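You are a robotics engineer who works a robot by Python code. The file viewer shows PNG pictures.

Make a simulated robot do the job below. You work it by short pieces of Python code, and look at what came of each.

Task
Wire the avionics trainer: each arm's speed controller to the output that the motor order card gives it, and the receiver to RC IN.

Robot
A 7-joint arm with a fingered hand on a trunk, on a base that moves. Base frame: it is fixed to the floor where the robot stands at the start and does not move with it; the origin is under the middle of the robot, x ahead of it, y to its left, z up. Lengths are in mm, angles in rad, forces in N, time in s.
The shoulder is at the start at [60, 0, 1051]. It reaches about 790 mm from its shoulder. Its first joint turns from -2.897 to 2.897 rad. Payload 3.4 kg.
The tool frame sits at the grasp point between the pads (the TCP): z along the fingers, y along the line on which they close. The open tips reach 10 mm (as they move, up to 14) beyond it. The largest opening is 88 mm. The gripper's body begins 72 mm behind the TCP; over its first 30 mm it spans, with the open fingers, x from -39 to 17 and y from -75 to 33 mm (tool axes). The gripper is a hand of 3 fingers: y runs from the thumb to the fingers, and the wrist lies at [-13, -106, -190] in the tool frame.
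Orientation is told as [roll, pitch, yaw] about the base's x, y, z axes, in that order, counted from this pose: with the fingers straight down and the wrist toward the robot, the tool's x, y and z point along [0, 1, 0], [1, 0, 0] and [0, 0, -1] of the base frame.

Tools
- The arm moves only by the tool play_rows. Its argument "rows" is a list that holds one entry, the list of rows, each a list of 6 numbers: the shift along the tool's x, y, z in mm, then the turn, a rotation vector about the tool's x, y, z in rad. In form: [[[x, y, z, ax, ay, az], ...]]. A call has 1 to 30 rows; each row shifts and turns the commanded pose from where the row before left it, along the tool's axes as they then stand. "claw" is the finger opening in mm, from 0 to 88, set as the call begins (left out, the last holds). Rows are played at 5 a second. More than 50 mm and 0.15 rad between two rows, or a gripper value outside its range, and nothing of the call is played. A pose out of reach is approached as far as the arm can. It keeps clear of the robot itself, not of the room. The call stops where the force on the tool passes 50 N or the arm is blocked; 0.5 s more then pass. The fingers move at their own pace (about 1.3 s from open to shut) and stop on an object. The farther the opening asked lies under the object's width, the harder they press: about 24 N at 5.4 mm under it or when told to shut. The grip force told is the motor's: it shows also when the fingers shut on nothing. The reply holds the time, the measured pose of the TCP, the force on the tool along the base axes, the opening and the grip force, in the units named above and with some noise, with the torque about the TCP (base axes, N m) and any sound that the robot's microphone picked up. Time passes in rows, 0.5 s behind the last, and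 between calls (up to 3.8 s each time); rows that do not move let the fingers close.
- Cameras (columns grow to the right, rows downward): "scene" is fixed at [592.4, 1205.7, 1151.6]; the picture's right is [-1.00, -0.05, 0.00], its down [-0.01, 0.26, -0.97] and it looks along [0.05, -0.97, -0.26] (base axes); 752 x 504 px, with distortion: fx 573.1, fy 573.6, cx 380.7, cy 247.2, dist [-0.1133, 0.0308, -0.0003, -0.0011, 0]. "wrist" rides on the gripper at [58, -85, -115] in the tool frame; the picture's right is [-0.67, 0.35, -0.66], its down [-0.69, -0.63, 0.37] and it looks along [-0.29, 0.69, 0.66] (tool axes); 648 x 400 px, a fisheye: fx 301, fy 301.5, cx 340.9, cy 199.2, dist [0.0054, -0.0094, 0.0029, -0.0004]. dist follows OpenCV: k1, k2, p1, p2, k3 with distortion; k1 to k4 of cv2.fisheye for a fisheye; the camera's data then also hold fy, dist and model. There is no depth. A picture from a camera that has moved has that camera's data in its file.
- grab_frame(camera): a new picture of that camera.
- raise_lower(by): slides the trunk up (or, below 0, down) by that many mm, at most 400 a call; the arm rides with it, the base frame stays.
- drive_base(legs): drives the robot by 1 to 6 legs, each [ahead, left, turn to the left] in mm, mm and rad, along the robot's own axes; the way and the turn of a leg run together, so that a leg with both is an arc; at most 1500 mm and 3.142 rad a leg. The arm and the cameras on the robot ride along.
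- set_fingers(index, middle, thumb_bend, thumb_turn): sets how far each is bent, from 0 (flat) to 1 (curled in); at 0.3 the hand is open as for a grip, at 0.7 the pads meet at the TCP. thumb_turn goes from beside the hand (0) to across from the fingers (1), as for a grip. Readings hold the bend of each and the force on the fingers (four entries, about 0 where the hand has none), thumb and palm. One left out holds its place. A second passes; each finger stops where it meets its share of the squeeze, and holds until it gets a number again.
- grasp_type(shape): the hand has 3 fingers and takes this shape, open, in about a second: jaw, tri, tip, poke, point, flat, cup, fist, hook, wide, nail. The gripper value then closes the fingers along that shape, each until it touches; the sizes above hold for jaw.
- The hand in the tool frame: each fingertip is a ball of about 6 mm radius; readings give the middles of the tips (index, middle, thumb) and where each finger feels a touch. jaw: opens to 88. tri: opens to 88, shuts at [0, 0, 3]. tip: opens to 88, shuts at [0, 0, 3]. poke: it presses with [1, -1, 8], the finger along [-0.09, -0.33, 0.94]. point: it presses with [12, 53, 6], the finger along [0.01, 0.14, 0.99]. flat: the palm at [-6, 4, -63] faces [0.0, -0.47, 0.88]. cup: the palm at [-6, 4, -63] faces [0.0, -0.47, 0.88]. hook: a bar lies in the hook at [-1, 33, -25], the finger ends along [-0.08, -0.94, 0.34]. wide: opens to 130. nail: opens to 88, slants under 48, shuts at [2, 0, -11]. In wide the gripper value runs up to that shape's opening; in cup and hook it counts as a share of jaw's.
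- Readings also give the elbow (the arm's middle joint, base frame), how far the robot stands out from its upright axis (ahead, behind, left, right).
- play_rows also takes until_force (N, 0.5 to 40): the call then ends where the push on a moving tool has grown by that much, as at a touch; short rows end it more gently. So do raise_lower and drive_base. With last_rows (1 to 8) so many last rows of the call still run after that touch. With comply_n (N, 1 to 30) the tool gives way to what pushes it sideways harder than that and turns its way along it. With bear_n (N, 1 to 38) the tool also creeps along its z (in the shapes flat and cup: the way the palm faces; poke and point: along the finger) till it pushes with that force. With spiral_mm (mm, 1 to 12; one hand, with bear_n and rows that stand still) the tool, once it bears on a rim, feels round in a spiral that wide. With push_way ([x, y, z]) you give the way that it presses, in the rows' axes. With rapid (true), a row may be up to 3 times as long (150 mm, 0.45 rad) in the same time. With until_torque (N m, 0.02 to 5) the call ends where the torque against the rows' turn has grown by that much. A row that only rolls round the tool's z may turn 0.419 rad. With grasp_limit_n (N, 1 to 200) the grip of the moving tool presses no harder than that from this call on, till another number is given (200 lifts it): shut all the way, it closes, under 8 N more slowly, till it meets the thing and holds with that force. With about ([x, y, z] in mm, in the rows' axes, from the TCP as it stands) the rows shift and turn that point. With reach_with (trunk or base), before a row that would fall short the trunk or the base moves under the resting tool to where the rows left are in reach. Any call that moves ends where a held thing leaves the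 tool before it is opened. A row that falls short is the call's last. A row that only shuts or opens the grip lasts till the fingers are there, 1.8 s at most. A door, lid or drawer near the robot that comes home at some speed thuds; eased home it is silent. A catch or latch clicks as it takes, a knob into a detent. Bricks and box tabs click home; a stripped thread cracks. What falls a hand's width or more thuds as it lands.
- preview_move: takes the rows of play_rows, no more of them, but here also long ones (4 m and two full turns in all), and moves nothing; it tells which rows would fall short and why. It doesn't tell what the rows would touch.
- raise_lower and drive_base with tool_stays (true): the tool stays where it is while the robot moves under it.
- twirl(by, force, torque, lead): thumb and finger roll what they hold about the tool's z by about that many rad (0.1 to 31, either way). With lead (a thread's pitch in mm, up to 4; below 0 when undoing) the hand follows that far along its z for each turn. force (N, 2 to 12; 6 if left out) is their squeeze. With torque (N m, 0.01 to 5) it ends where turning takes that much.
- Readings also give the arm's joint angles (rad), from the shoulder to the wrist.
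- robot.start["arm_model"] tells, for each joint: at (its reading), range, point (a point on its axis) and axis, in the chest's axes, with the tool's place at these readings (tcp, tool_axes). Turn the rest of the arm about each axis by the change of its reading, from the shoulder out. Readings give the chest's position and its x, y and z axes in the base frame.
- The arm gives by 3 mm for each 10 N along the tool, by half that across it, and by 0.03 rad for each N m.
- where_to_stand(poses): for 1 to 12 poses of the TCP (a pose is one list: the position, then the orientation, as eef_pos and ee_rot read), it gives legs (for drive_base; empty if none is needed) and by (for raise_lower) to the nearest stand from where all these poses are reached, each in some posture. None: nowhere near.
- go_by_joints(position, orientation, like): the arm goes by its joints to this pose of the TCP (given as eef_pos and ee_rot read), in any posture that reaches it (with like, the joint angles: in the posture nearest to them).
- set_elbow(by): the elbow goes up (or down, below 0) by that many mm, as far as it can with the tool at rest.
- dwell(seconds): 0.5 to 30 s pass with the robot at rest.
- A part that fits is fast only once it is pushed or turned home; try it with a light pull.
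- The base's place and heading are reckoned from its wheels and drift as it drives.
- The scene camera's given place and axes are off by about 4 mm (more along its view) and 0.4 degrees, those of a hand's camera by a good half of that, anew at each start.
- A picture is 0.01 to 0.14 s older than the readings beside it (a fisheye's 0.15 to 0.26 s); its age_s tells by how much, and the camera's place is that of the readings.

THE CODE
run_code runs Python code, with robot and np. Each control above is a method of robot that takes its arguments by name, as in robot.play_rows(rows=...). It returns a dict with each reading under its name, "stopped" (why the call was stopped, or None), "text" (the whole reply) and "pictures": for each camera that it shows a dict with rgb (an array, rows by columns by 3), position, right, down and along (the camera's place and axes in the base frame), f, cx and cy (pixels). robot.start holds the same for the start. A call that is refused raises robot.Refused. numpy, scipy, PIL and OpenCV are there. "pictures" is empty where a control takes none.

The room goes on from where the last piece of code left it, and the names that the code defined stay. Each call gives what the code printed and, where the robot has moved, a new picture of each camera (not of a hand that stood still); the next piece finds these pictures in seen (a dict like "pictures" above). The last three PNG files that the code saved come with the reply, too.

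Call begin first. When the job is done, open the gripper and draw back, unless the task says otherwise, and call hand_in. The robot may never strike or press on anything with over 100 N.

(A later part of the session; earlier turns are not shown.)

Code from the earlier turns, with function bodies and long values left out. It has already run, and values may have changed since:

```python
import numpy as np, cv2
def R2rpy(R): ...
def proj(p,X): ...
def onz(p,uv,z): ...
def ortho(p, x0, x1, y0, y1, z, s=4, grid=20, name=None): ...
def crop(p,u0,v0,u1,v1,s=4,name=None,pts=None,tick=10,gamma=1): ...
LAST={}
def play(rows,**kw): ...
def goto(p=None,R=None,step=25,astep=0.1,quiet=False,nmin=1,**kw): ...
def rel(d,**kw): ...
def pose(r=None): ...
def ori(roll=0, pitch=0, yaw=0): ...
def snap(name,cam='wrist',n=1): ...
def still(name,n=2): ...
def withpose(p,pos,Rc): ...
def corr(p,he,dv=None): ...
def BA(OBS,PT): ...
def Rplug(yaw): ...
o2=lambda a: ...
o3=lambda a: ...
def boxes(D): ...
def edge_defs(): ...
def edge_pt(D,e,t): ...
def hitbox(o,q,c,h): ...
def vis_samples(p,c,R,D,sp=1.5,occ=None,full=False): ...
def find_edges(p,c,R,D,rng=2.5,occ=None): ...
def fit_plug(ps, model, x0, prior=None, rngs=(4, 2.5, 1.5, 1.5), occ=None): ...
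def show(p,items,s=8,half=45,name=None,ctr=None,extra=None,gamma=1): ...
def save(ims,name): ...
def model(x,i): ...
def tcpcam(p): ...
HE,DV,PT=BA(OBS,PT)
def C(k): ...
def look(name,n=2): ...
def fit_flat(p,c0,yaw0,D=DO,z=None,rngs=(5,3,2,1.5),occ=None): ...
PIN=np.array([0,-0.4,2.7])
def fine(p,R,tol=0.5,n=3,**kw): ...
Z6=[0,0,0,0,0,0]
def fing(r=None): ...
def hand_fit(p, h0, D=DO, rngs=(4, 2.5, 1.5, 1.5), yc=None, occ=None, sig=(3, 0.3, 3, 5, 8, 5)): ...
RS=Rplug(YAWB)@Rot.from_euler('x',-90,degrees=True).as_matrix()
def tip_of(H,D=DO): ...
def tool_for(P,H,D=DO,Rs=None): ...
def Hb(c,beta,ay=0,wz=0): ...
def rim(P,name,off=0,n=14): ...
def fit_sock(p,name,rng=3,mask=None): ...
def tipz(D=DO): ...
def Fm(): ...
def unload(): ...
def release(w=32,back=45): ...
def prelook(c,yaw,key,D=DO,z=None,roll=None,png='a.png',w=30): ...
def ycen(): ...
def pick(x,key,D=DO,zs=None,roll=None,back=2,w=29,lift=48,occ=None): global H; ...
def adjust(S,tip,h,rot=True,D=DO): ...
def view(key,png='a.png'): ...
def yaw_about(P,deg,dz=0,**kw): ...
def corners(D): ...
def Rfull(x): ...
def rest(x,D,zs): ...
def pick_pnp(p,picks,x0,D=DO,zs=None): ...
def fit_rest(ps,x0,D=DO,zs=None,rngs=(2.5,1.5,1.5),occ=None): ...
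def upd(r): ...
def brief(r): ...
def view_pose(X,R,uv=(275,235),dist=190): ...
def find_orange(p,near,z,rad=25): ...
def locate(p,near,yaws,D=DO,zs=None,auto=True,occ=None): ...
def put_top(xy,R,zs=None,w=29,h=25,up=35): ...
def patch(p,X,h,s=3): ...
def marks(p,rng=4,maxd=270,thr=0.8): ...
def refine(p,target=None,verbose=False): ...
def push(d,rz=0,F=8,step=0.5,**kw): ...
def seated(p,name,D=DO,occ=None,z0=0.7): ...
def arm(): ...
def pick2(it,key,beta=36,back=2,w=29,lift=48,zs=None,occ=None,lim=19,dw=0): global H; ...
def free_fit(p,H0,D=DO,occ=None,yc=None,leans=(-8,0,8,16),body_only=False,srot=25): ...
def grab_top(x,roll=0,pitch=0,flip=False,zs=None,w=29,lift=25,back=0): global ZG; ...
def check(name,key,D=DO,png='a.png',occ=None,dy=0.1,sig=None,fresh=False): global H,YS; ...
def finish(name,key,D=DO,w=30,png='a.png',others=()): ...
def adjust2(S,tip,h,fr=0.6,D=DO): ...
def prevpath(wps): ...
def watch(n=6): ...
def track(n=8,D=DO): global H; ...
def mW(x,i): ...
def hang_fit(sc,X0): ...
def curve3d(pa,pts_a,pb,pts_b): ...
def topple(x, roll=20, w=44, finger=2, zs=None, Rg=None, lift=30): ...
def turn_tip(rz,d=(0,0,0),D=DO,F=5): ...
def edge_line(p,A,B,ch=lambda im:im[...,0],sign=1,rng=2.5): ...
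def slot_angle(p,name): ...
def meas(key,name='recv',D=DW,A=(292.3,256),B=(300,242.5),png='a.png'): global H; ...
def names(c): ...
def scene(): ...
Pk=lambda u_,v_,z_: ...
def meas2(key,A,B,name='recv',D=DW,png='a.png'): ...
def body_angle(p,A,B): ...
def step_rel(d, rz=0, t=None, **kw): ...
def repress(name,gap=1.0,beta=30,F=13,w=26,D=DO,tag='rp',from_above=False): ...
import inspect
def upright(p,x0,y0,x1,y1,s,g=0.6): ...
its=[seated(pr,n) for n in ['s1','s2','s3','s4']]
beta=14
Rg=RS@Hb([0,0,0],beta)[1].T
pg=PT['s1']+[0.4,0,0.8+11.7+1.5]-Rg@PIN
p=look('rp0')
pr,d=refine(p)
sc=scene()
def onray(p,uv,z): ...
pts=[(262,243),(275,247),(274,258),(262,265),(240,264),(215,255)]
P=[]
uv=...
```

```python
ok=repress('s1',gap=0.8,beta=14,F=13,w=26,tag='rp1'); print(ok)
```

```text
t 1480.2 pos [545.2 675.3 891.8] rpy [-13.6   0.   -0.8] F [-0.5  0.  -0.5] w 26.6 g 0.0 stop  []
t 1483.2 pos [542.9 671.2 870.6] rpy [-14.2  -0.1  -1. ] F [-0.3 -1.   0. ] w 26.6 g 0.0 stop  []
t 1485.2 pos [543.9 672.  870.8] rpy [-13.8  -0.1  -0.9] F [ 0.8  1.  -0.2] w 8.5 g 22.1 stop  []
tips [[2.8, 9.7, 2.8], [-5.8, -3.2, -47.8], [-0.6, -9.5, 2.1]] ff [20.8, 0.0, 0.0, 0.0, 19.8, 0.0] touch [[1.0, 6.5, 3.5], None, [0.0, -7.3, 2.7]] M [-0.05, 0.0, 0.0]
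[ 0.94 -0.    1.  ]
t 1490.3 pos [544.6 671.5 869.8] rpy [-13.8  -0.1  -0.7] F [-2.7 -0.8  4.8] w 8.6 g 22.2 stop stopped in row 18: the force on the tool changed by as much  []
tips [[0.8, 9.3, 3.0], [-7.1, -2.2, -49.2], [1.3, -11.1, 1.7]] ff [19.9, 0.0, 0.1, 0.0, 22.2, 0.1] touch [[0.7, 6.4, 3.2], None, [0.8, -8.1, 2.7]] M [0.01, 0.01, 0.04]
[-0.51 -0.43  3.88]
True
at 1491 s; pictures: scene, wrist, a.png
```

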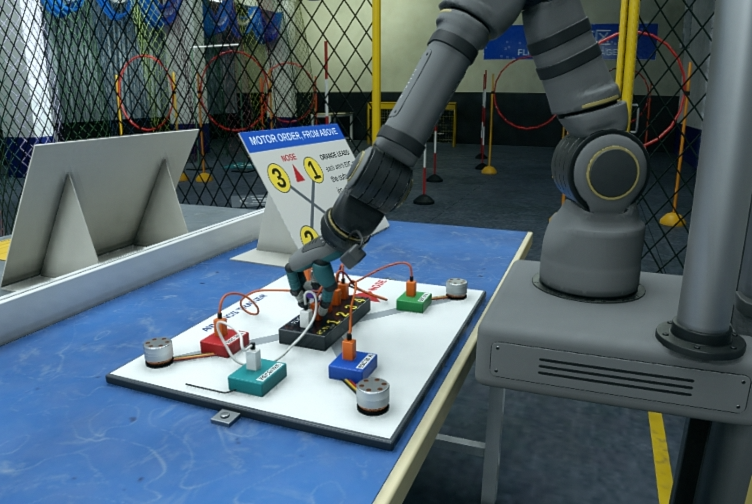

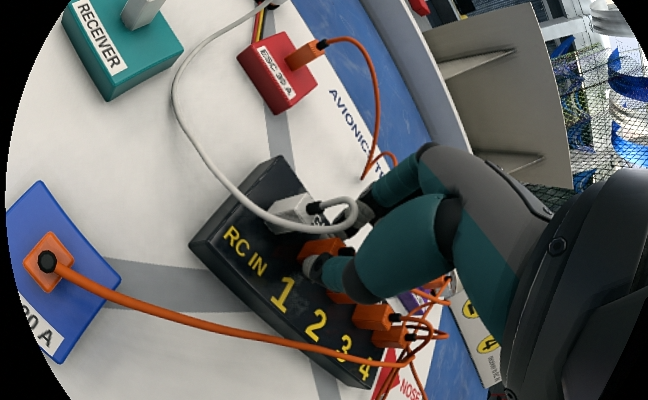

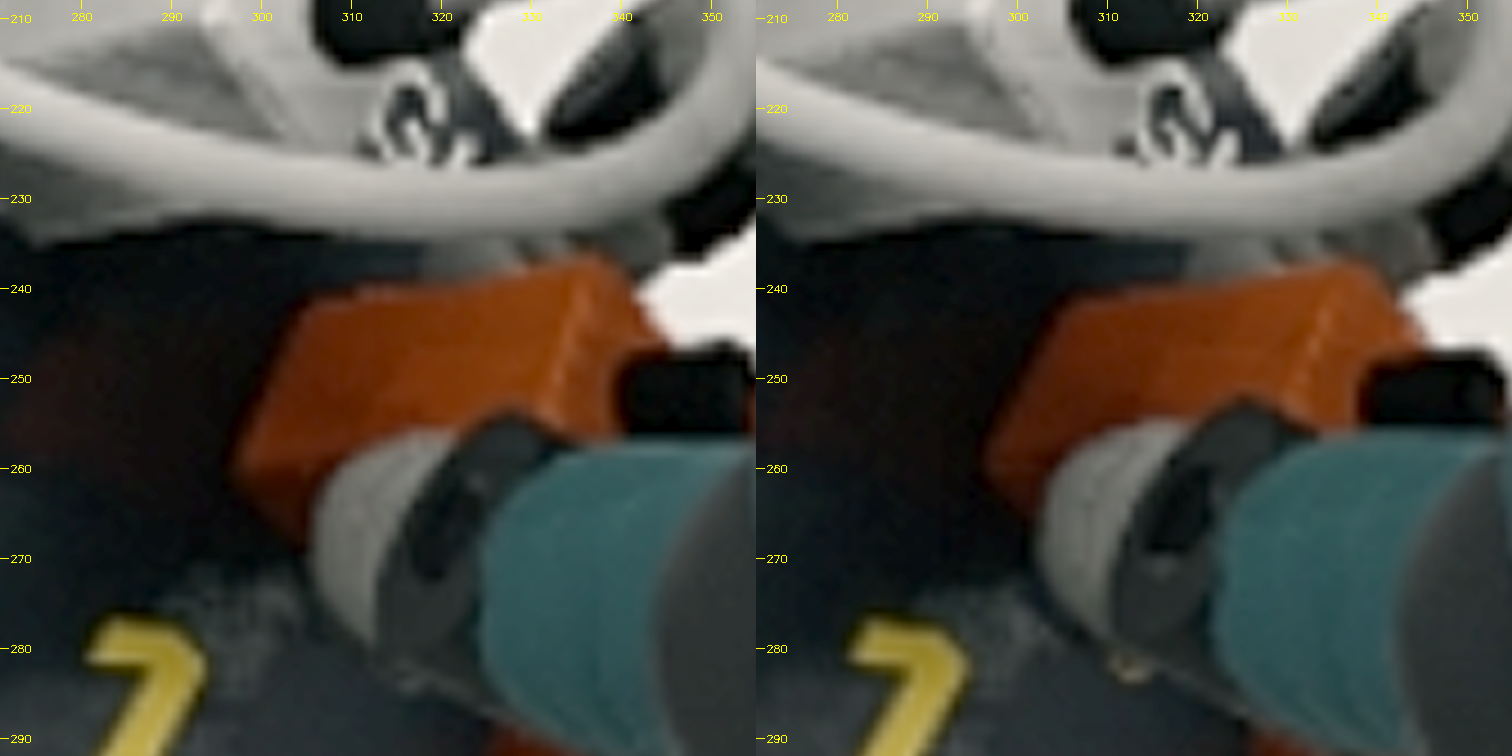

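```python
unload()
r=play([Z6]*4,claw=26); brief(r)
_,Rc=pose()
r=play([[0,0,-5,0,0,0]]*14,until_force=3); brief(r)
p=look('rp1c'); pr,_=refine(p); its=[seated(pr,n) for n in ['s1','s2']]
```

```text
unloaded [-1.39 -2.17  1.54]
t 1495.5 pos [544.7 671.8 869.9] rpy [-13.9  -0.1  -0.8] F [ 1.3  0.1 -0.3] w 28.4 g 0.0 stop  []
t 1498.9 pos [544.5 689.  938.2] rpy [-13.8  -0.1  -0.9] F [0.1 0.  0. ] w 28.5 g 0.2 stop  []
refine marks 8 d [-0.97 -0.25  0.92] [-0.07 -0.03  0.19]
s1 gap -0.81 [-0.03 -0.02 -0.81 -1.72  2.93 -0.05] (62, 0.29)
s2 gap -0.54 [ 0.04  0.02 -0.54 -1.13 -0.38  0.39] (72, 0.13)
at 1499 s; pictures: scene, wrist
```

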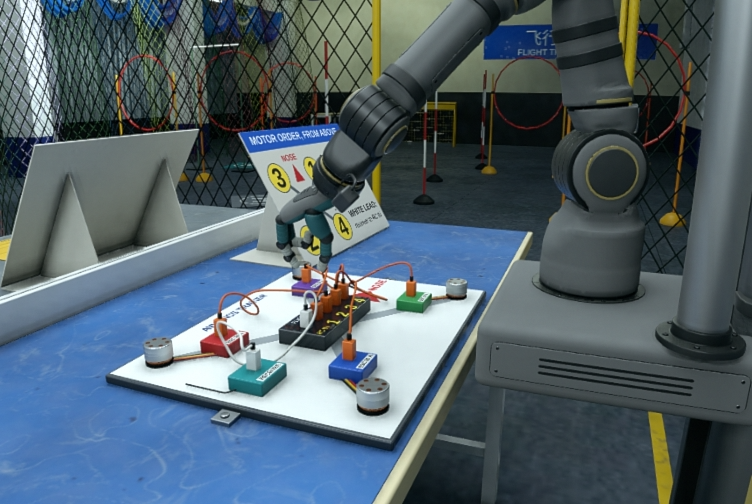

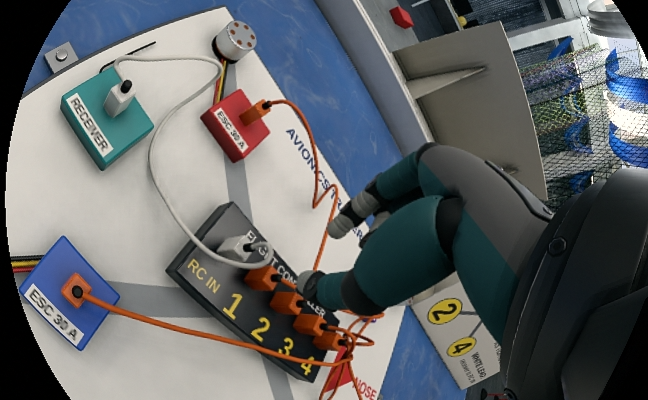

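```python
Rg=RS@Hb([0,0,0],25)[1].T
pg=PT['purple']+[0.4,0,0.8+11.7+1.5]-Rg@PIN
r=rel([0,0,25],step=10)
prevpath([(np.array([636,545,965.]),Rg),(pg-Rg[:,2]*55,Rg),(pg,Rg)])
r=goto(np.array([636,545,965.]),Rg,step=15,astep=0.08,until_force=3)
r=goto(pg-Rg[:,2]*55,Rg,step=8,until_force=3); arm()
p=look('rp2',n=4); pr,d=refine(p); it=seated(pr,'purple')
save([show(pr,[it],gamma=0.7,half=42,s=10),crop(p,200,200,340,340,s=6,gamma=0.7)],'a.png')
```

```text
t 1500.5 pos [545.  687.4 965.2] rpy [-13.8  -0.2  -0.9] F [-0.2 -0.3  0.8] w 28.5 g 0.0 stop  []
4 every row is in reach
fingertips at the last pose, as now bent (base frame): [[782.0, 295.0, 862.0], [765.0, 313.0, 903.0], [746.0, 308.0, 863.0]]
t 1507.8 pos [635.4 545.5 962.8] rpy [-24.9   0.2  -0.9] F [-0.4 -1.2 -0.7] w 28.5 g 0.1 stop  []
t 1510.3 pos [638.6 543.1 917.7] rpy [-25.3   0.1  -0.9] F [-0.5 -0.6 -0.2] w 28.5 g 0.0 stop  []
q [-0.127, 0.304, 0.065, 2.087, -1.354, 0.494, 1.199] elbow [ 303.31  568.22 1300.6 ] chest z 1059.7
refine marks 6 d [-0.84  1.37 -0.35] [0.02 0.01 0.16]
purple gap 0.67 [ 0.23  0.03  0.67 -0.02 -0.03 -0.17] (71, 0.26)
at 1511 s; pictures: scene, wrist, a.png
```

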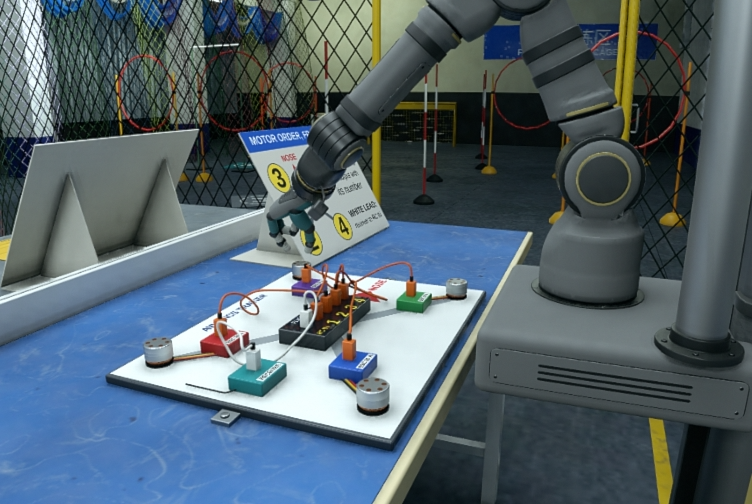

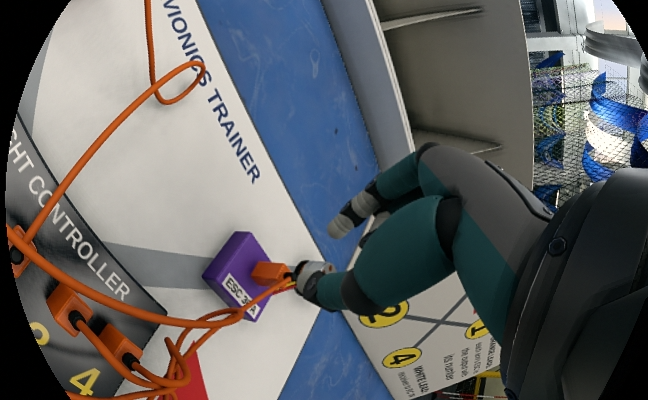

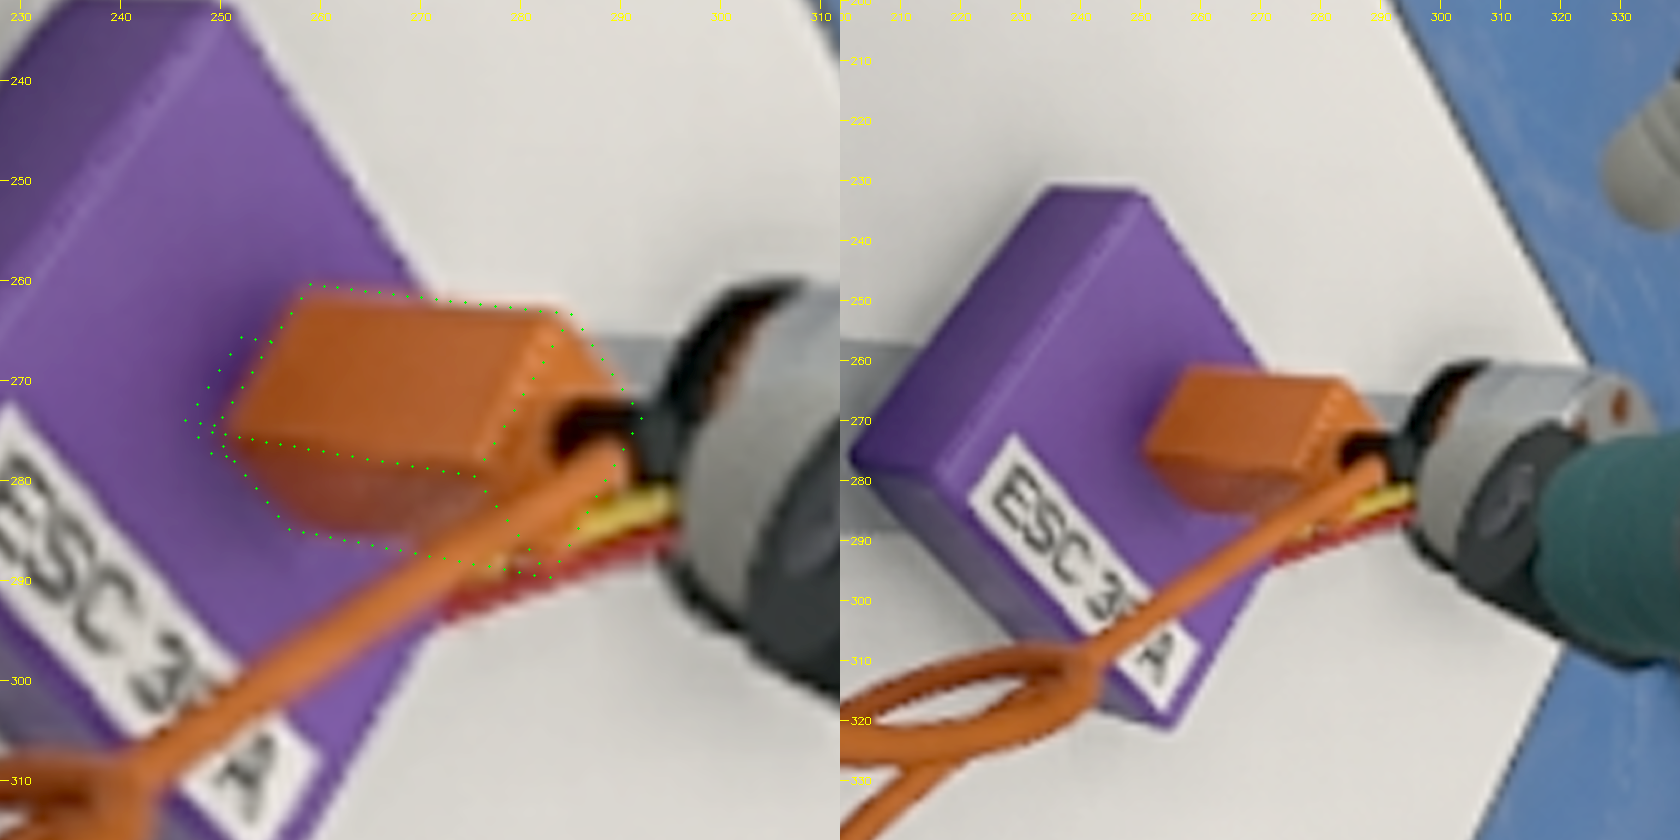

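```python
Rg=RS@Hb([0,0,0],28)[1].T
pg=PT['purple']+[0.8,0.3,0.8+11.7]-Rg@PIN; print(pg)
r=goto(pg+[0,26,30],Rg,step=6,claw=26,until_force=2.5)
if not r['stopped']: r=goto(pg+[0,20,1],Rg,step=4,until_force=2.5)
p=look('rp3'); c1=crop(p,220,190,360,330,s=6,gamma=0.7); fing()
save([c1,crop(scene(),280,235,350,305,s=12,gamma=0.8)],'a.png')
```

```text
[637.35 521.16 865.35]
t 1512.2 pos [637.  548.2 895.8] rpy [-27.6  -0.2  -0.9] F [ 0.7 -0.4  0.2] w 28.5 g 0.1 stop  []
t 1514.2 pos [637.6 541.4 865.8] rpy [-28.3   0.   -0.9] F [ 0.3  0.4 -0.4] w 28.5 g 0.1 stop  []
tips [[0.3, 19.1, 2.5], [-7.7, -2.6, -39.2], [-0.4, -19.5, 2.6]] ff [0.0, 0.0, 0.0, 0.0, 0.1, 0.1] touch None M [0.01, -0.01, 0.01]
at 1515 s; pictures: scene, wrist, a.png
```

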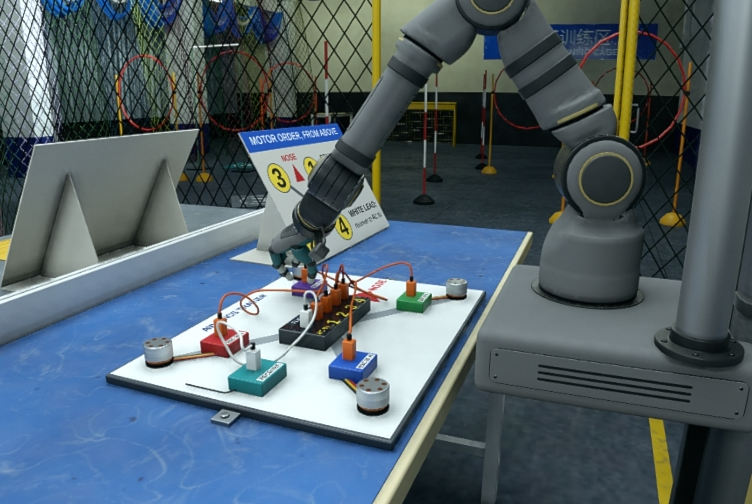

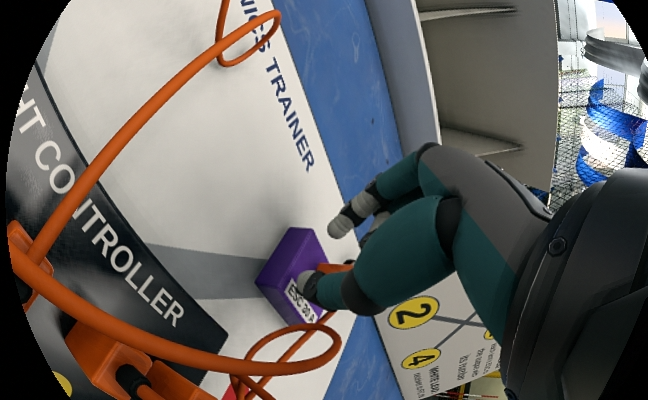

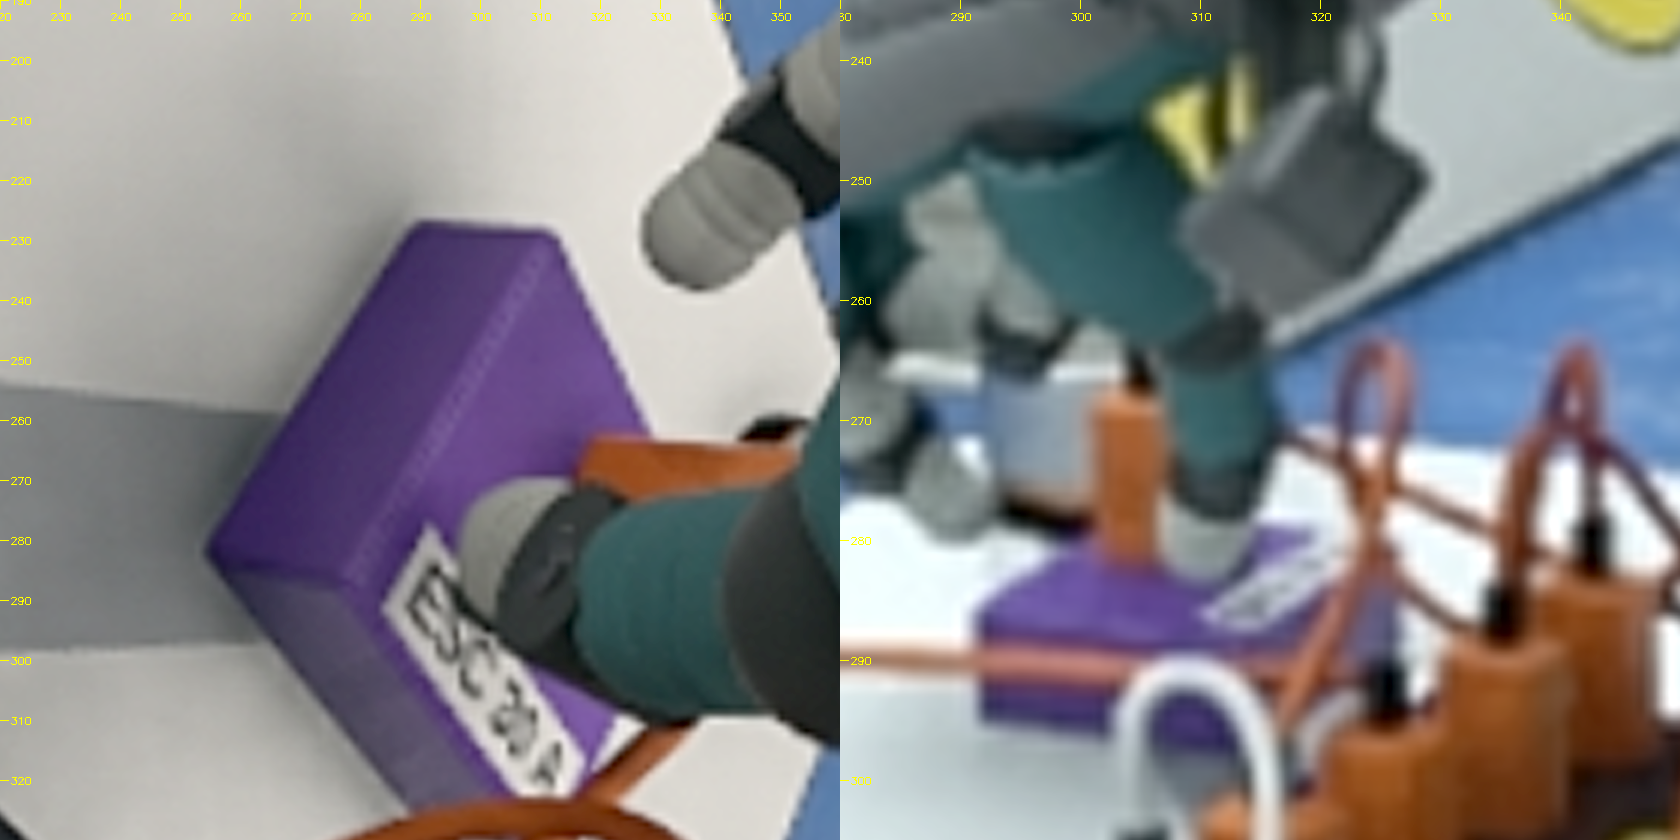

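```python
r=fine(pg,Rg,step=2.5,n=1,tol=0.7,until_force=2.5); fing()
if not r['stopped']:
    r=play([Z6]*5,claw=0,grasp_limit_n=22); brief(r); fing()
    p=look('rp4'); c1=crop(p,271,208,355,292,s=9,gamma=0.7); print(Fm())
    save([c1],'a.png')
```

```text
t 1517.3 pos [636.9 520.3 865.1] rpy [-27.8   0.2  -0.9] F [-0.7  0.5  0.3] w 28.5 g 0.1 stop  []
tips [[0.3, 19.1, 2.5], [-7.7, -2.6, -39.2], [-0.4, -19.5, 2.6]] ff [0.1, 0.0, 0.1, 0.0, 0.1, 0.1] touch None M [-0.05, 0.0, 0.0]
t 1519.5 pos [636.6 520.2 865.8] rpy [-27.8   0.2  -0.9] F [0.9 0.3 1.2] w 4.9 g 21.6 stop  []
tips [[1.1, 8.7, 4.0], [-7.1, -2.7, -47.2], [-0.1, -10.9, 1.8]] ff [22.3, 0.0, 0.1, 0.0, 20.7, 0.0] touch [[0.0, 6.2, 3.5], None, [-0.1, -7.9, 1.8]] M [-0.02, -0.01, -0.06]
[1.57 0.8  1.03]
at 1521 s; pictures: scene, wrist, a.png
```

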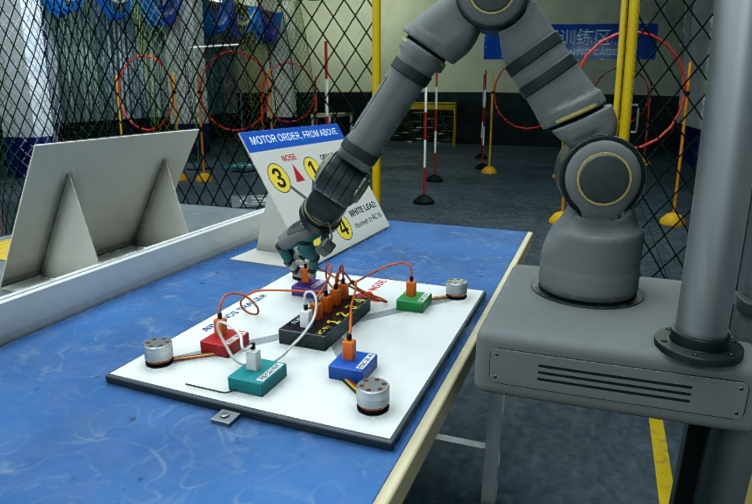

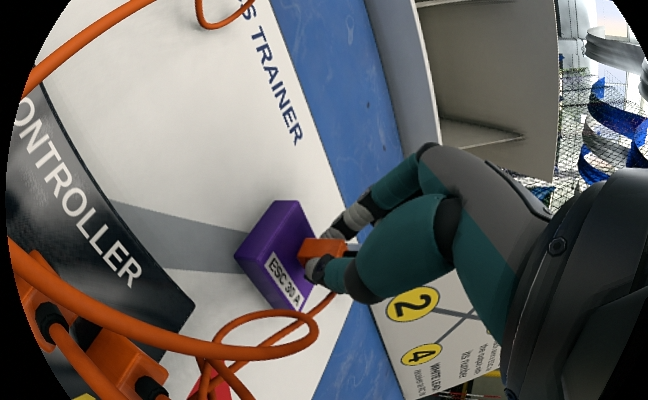

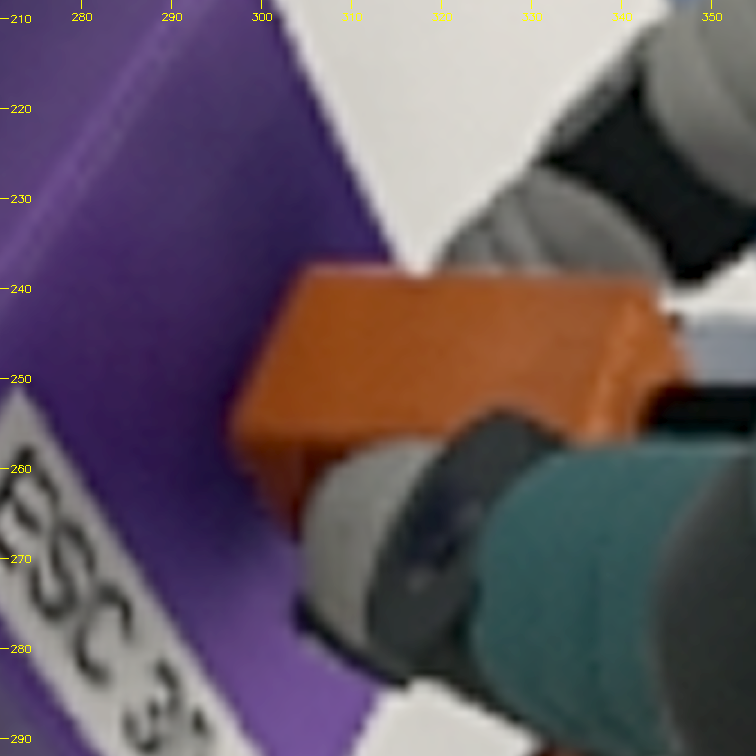

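```python
_,Rc=pose(); dn=list(Rc.T@np.array([0,0,-0.4]))+[0,0,0]
r=play([dn]*25,until_force=13); brief(r); fing()
p=look('rp5'); c2=crop(p,271,208,355,292,s=9,gamma=0.7); save([c1,c2],'a.png'); print(Fm())
```

```text
t 1524.9 pos [638.5 519.3 864.2] rpy [-28.2  -0.5  -0.6] F [-0.1  0.4  2.9] w 4.6 g 21.8 stop stopped in row 19: the force on the tool changed by as much  []
tips [[1.1, 8.7, 4.0], [-7.2, -1.5, -49.3], [-0.7, -11.1, 2.0]] ff [22.4, 0.1, 0.0, 0.0, 22.8, 0.0] touch [[1.2, 5.9, 3.8], None, [-0.3, -8.3, 2.5]] M [-0.03, -0.04, -0.03]
[-0.13  0.8   3.61]
at 1526 s; pictures: scene, wrist, a.png
```

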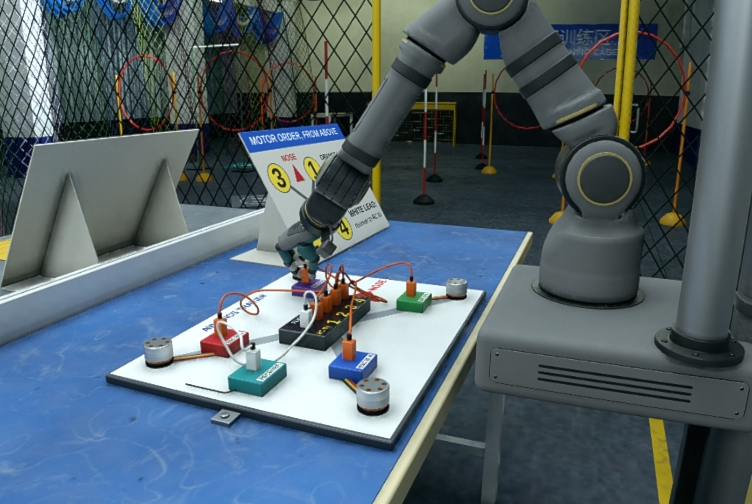

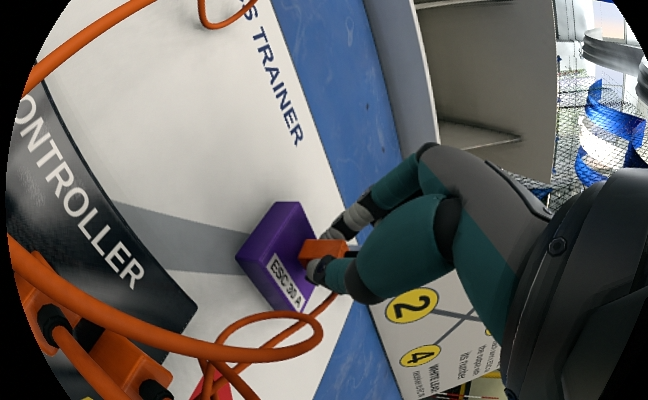

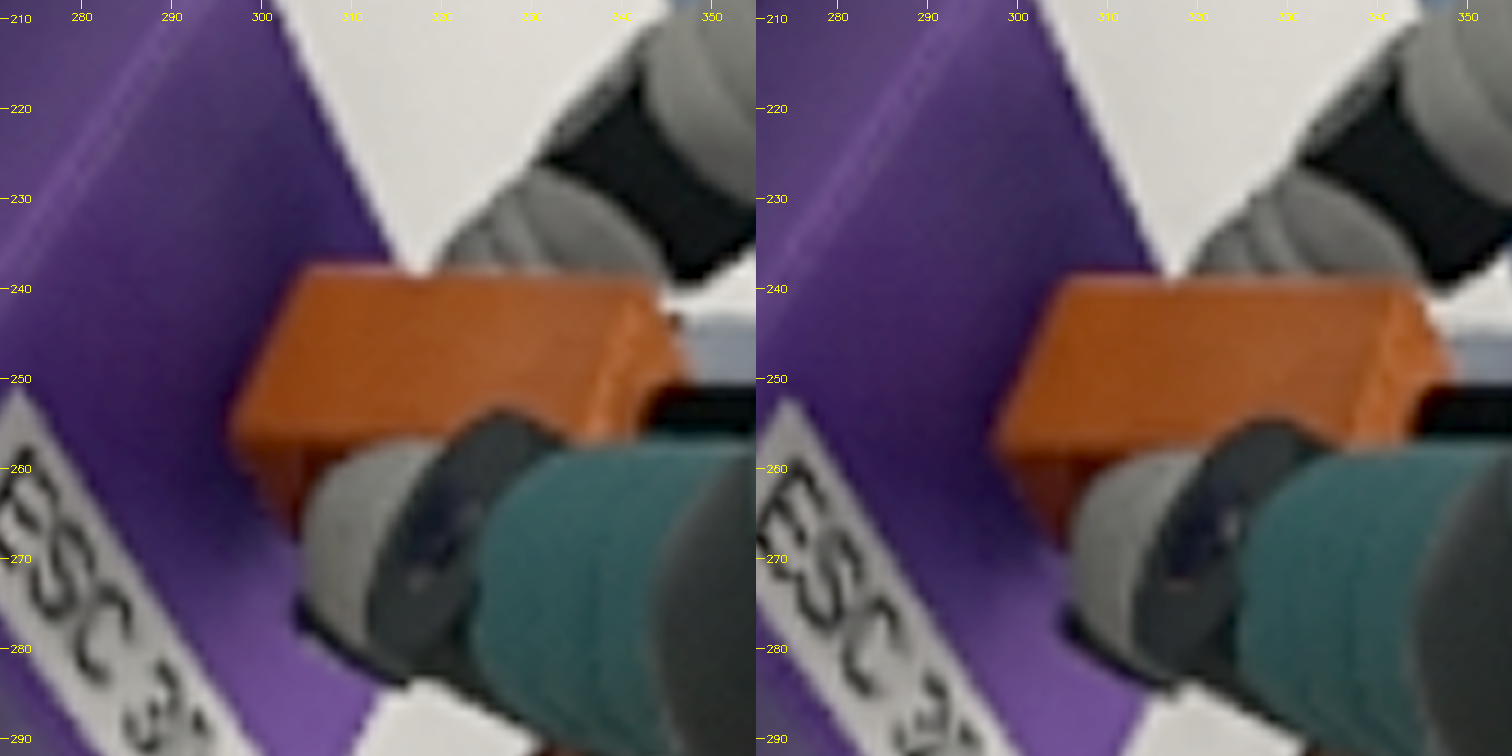

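```python
unload()
r=play([Z6]*4,claw=27); brief(r)
r=rel([0,22,2],step=4,until_force=3)
r=rel([0,4,45],step=8,until_force=3)
p=look('rp6',n=4); pr,d=refine(p); it=seated(pr,'purple')
show(pr,[it],gamma=0.7,half=42,s=10,name='a.png')
r=rel([0,0,55],step=12,until_force=3)
```

```text
unloaded [-0.17  0.7   1.95]
t 1530.0 pos [638.6 518.9 863.9] rpy [-28.2  -0.4  -0.5] F [-0.3  1.2 -0.3] w 30.6 g 0.0 stop  []
t 1531.7 pos [636.3 540.6 867.5] rpy [-28.2  -0.4  -0.5] F [ 0.4 -0.3  0.3] w 30.6 g 0.0 stop  []
t 1533.9 pos [637.7 546.  911.3] rpy [-28.2  -0.4  -0.5] F [-0.   0.1 -1. ] w 30.6 g 0.1 stop  []
refine marks 6 d [-1.53  0.66 -0.19] [0.07 0.05 0.26]
purple gap 0.23 [-0.22 -0.13  0.23  0.32 -1.28  0.25] (75, 0.21)
t 1537.2 pos [636.  545.3 967.6] rpy [-27.7  -0.2  -0.5] F [ 0.8 -0.2 -0.4] w 30.6 g 0.1 stop  []
at 1537 s; pictures: scene, wrist, a.png
```

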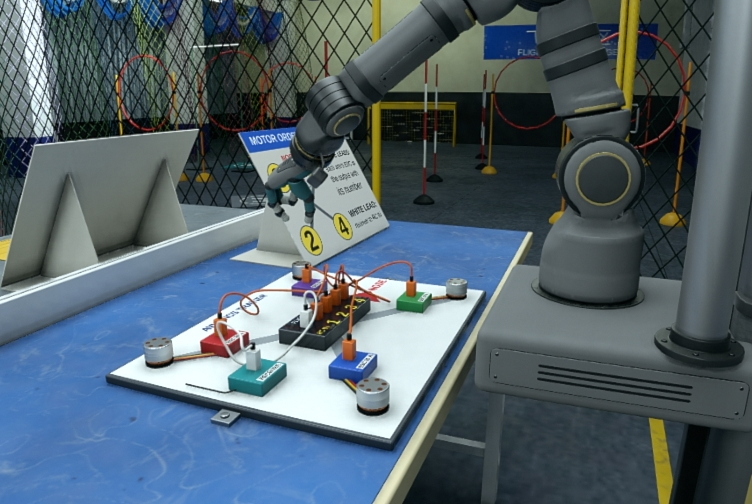

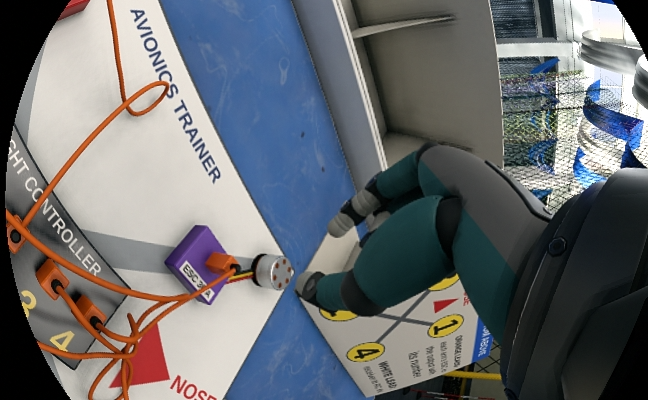

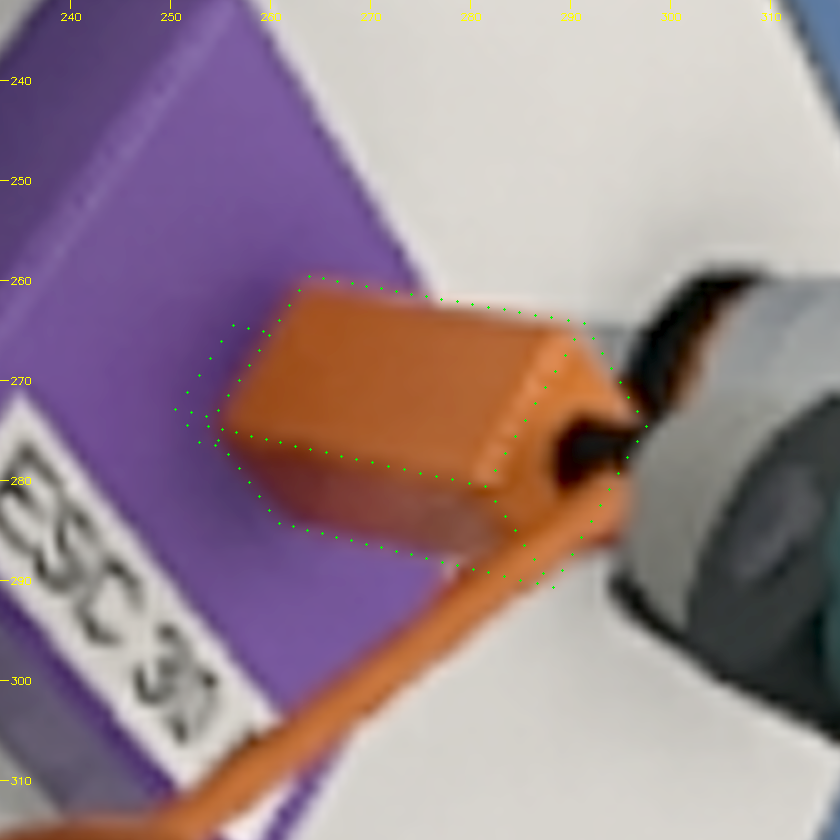

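```python
Ro=ori(10,15,0)
prevpath([(np.array([600,560,1020.]),ori(-10,5,0)),(np.array([590,555,1000.]),Ro)])
r=goto(np.array([600,560,1020.]),ori(-10,5,0),step=15,astep=0.08,until_force=3)
r=goto(np.array([590,545,1000.]),Ro,step=15,astep=0.08,until_force=3); arm()
p=look('fin',n=4); pr,_=refine(p)
ortho(pr,400,700,440,860,870,s=3,grid=20,name='a.png')
crop(p,0,0,400,400,s=3,gamma=0.8,name='b.png')
```

```text
2 every row is in reach
fingertips at the last pose, as now bent (base frame): [[751.0, 345.0, 991.0], [736.0, 334.0, 1037.0], [713.0, 356.0, 1003.0]]
t 1540.3 pos [ 601.5  561.  1018.8] rpy [-10.4   5.2   0.2] F [-0.1 -0.  -0.7] w 30.6 g 0.0 stop  []
t 1542.6 pos [ 589.4  545.1 1000.3] rpy [10.  14.8 -0.5] F [ 0.1  0.3 -0.2] w 30.0 g 0.1 stop  []
q [0.141, 0.08, -0.005, 1.963, 0.293, 0.749, -0.255] elbow [ 247.02  545.27 1319.6 ] chest z 1059.7
refine marks 0 d [0. 0. 0.] [0. 0. 0.]
at 1543 s; pictures: scene, wrist, a.png, b.png
```

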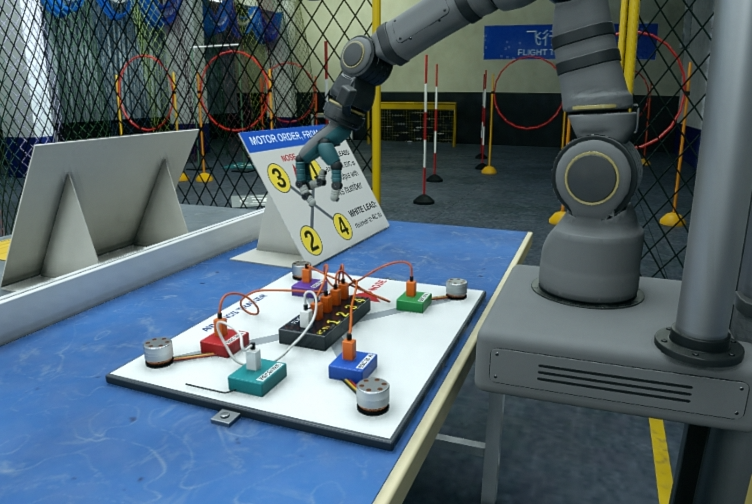

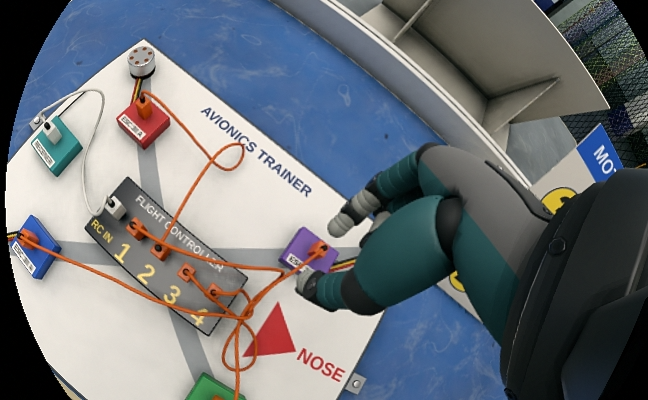

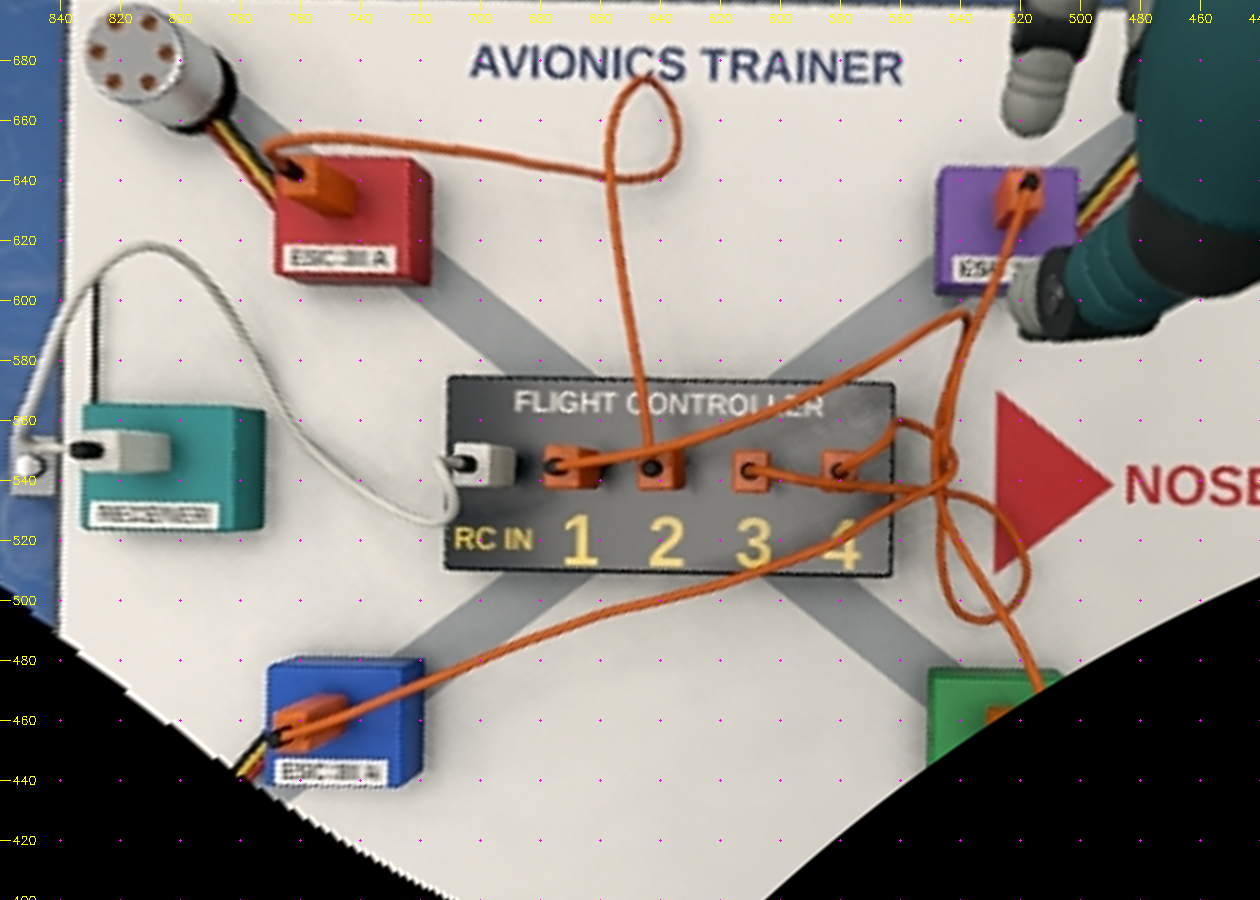

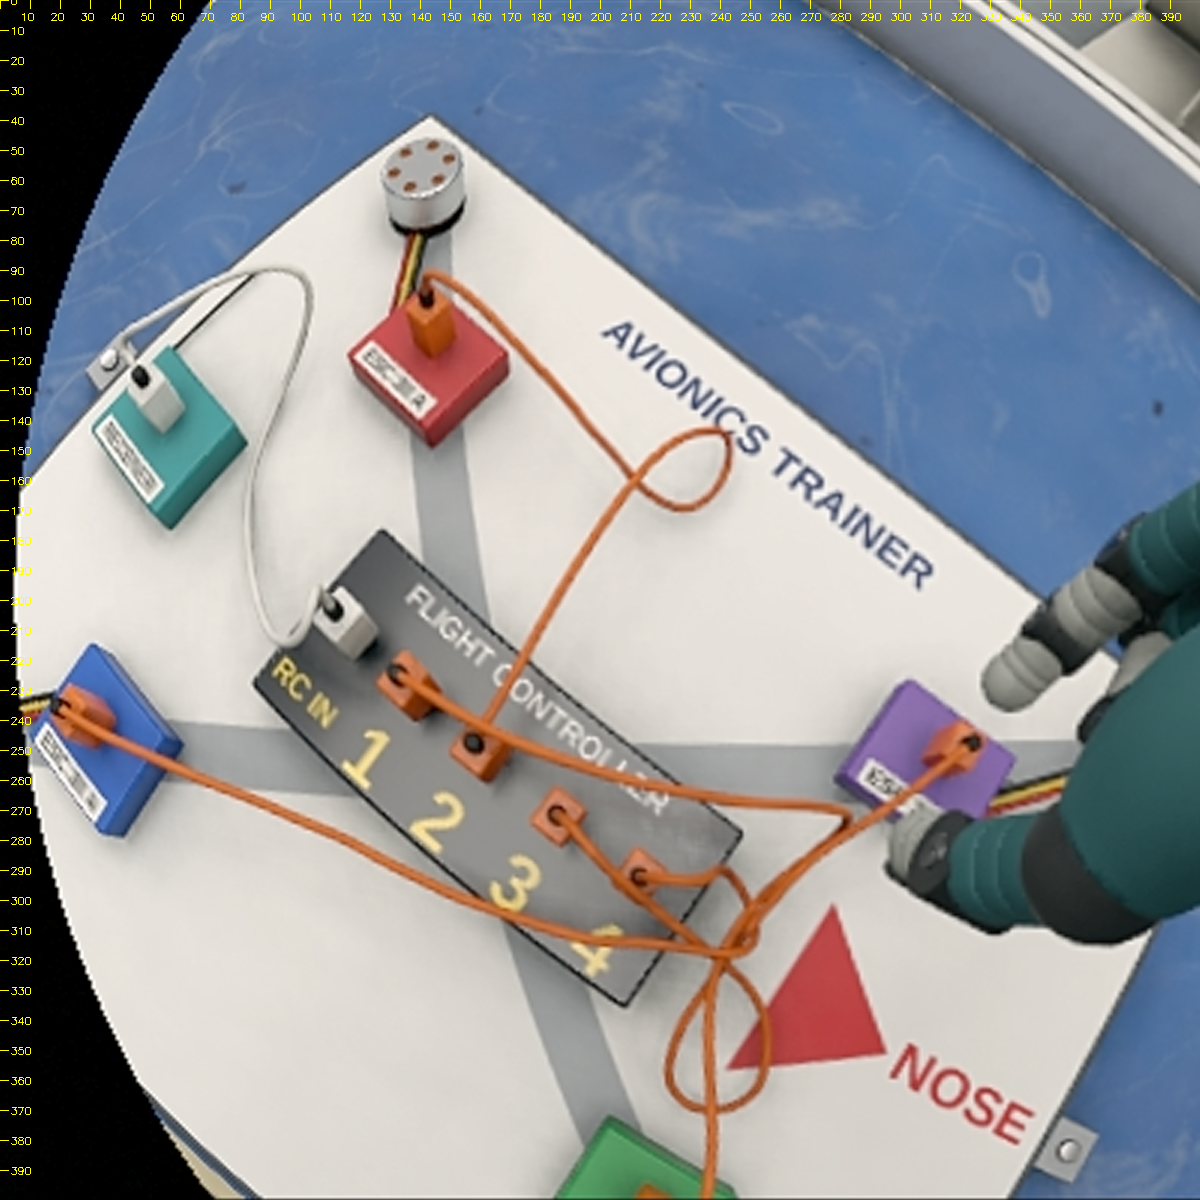

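```python
Rf=ori(0,0,0)
prevpath([(np.array([560,554,1090.]),Rf)])
r=goto(np.array([560,545,1090.]),ori(10,5,0),step=15,astep=0.08,until_force=4,claw=88,grasp_limit_n=200); arm()
upd(robot.dwell(seconds=3)); brief(LAST)
sc=scene(); crop(sc,180,230,480,430,s=5,gamma=0.85,name='a.png')
```

```text
1 every row is in reach
fingertips at the last pose, as now bent (base frame): [[723.0, 351.0, 1087.0], [698.0, 350.0, 1130.0], [684.0, 363.0, 1088.0]]
t 1547.4 pos [ 561.3  544.2 1089. ] rpy [10.3  5.2  0.3] F [0.5 0.1 0. ] w 81.2 g 0.0 stop  []
q [0.154, -0.216, -0.031, 2.019, 0.33, 0.84, -0.297] elbow [ 168.06  555.79 1321.8 ] chest z 1059.7
t 1550.5 pos [ 561.3  544.1 1089. ] rpy [10.3  5.2  0.3] F [0.4 1.  0.6] w 81.2 g 0.1 stop  []
at 1551 s; pictures: scene, wrist, a.png
```

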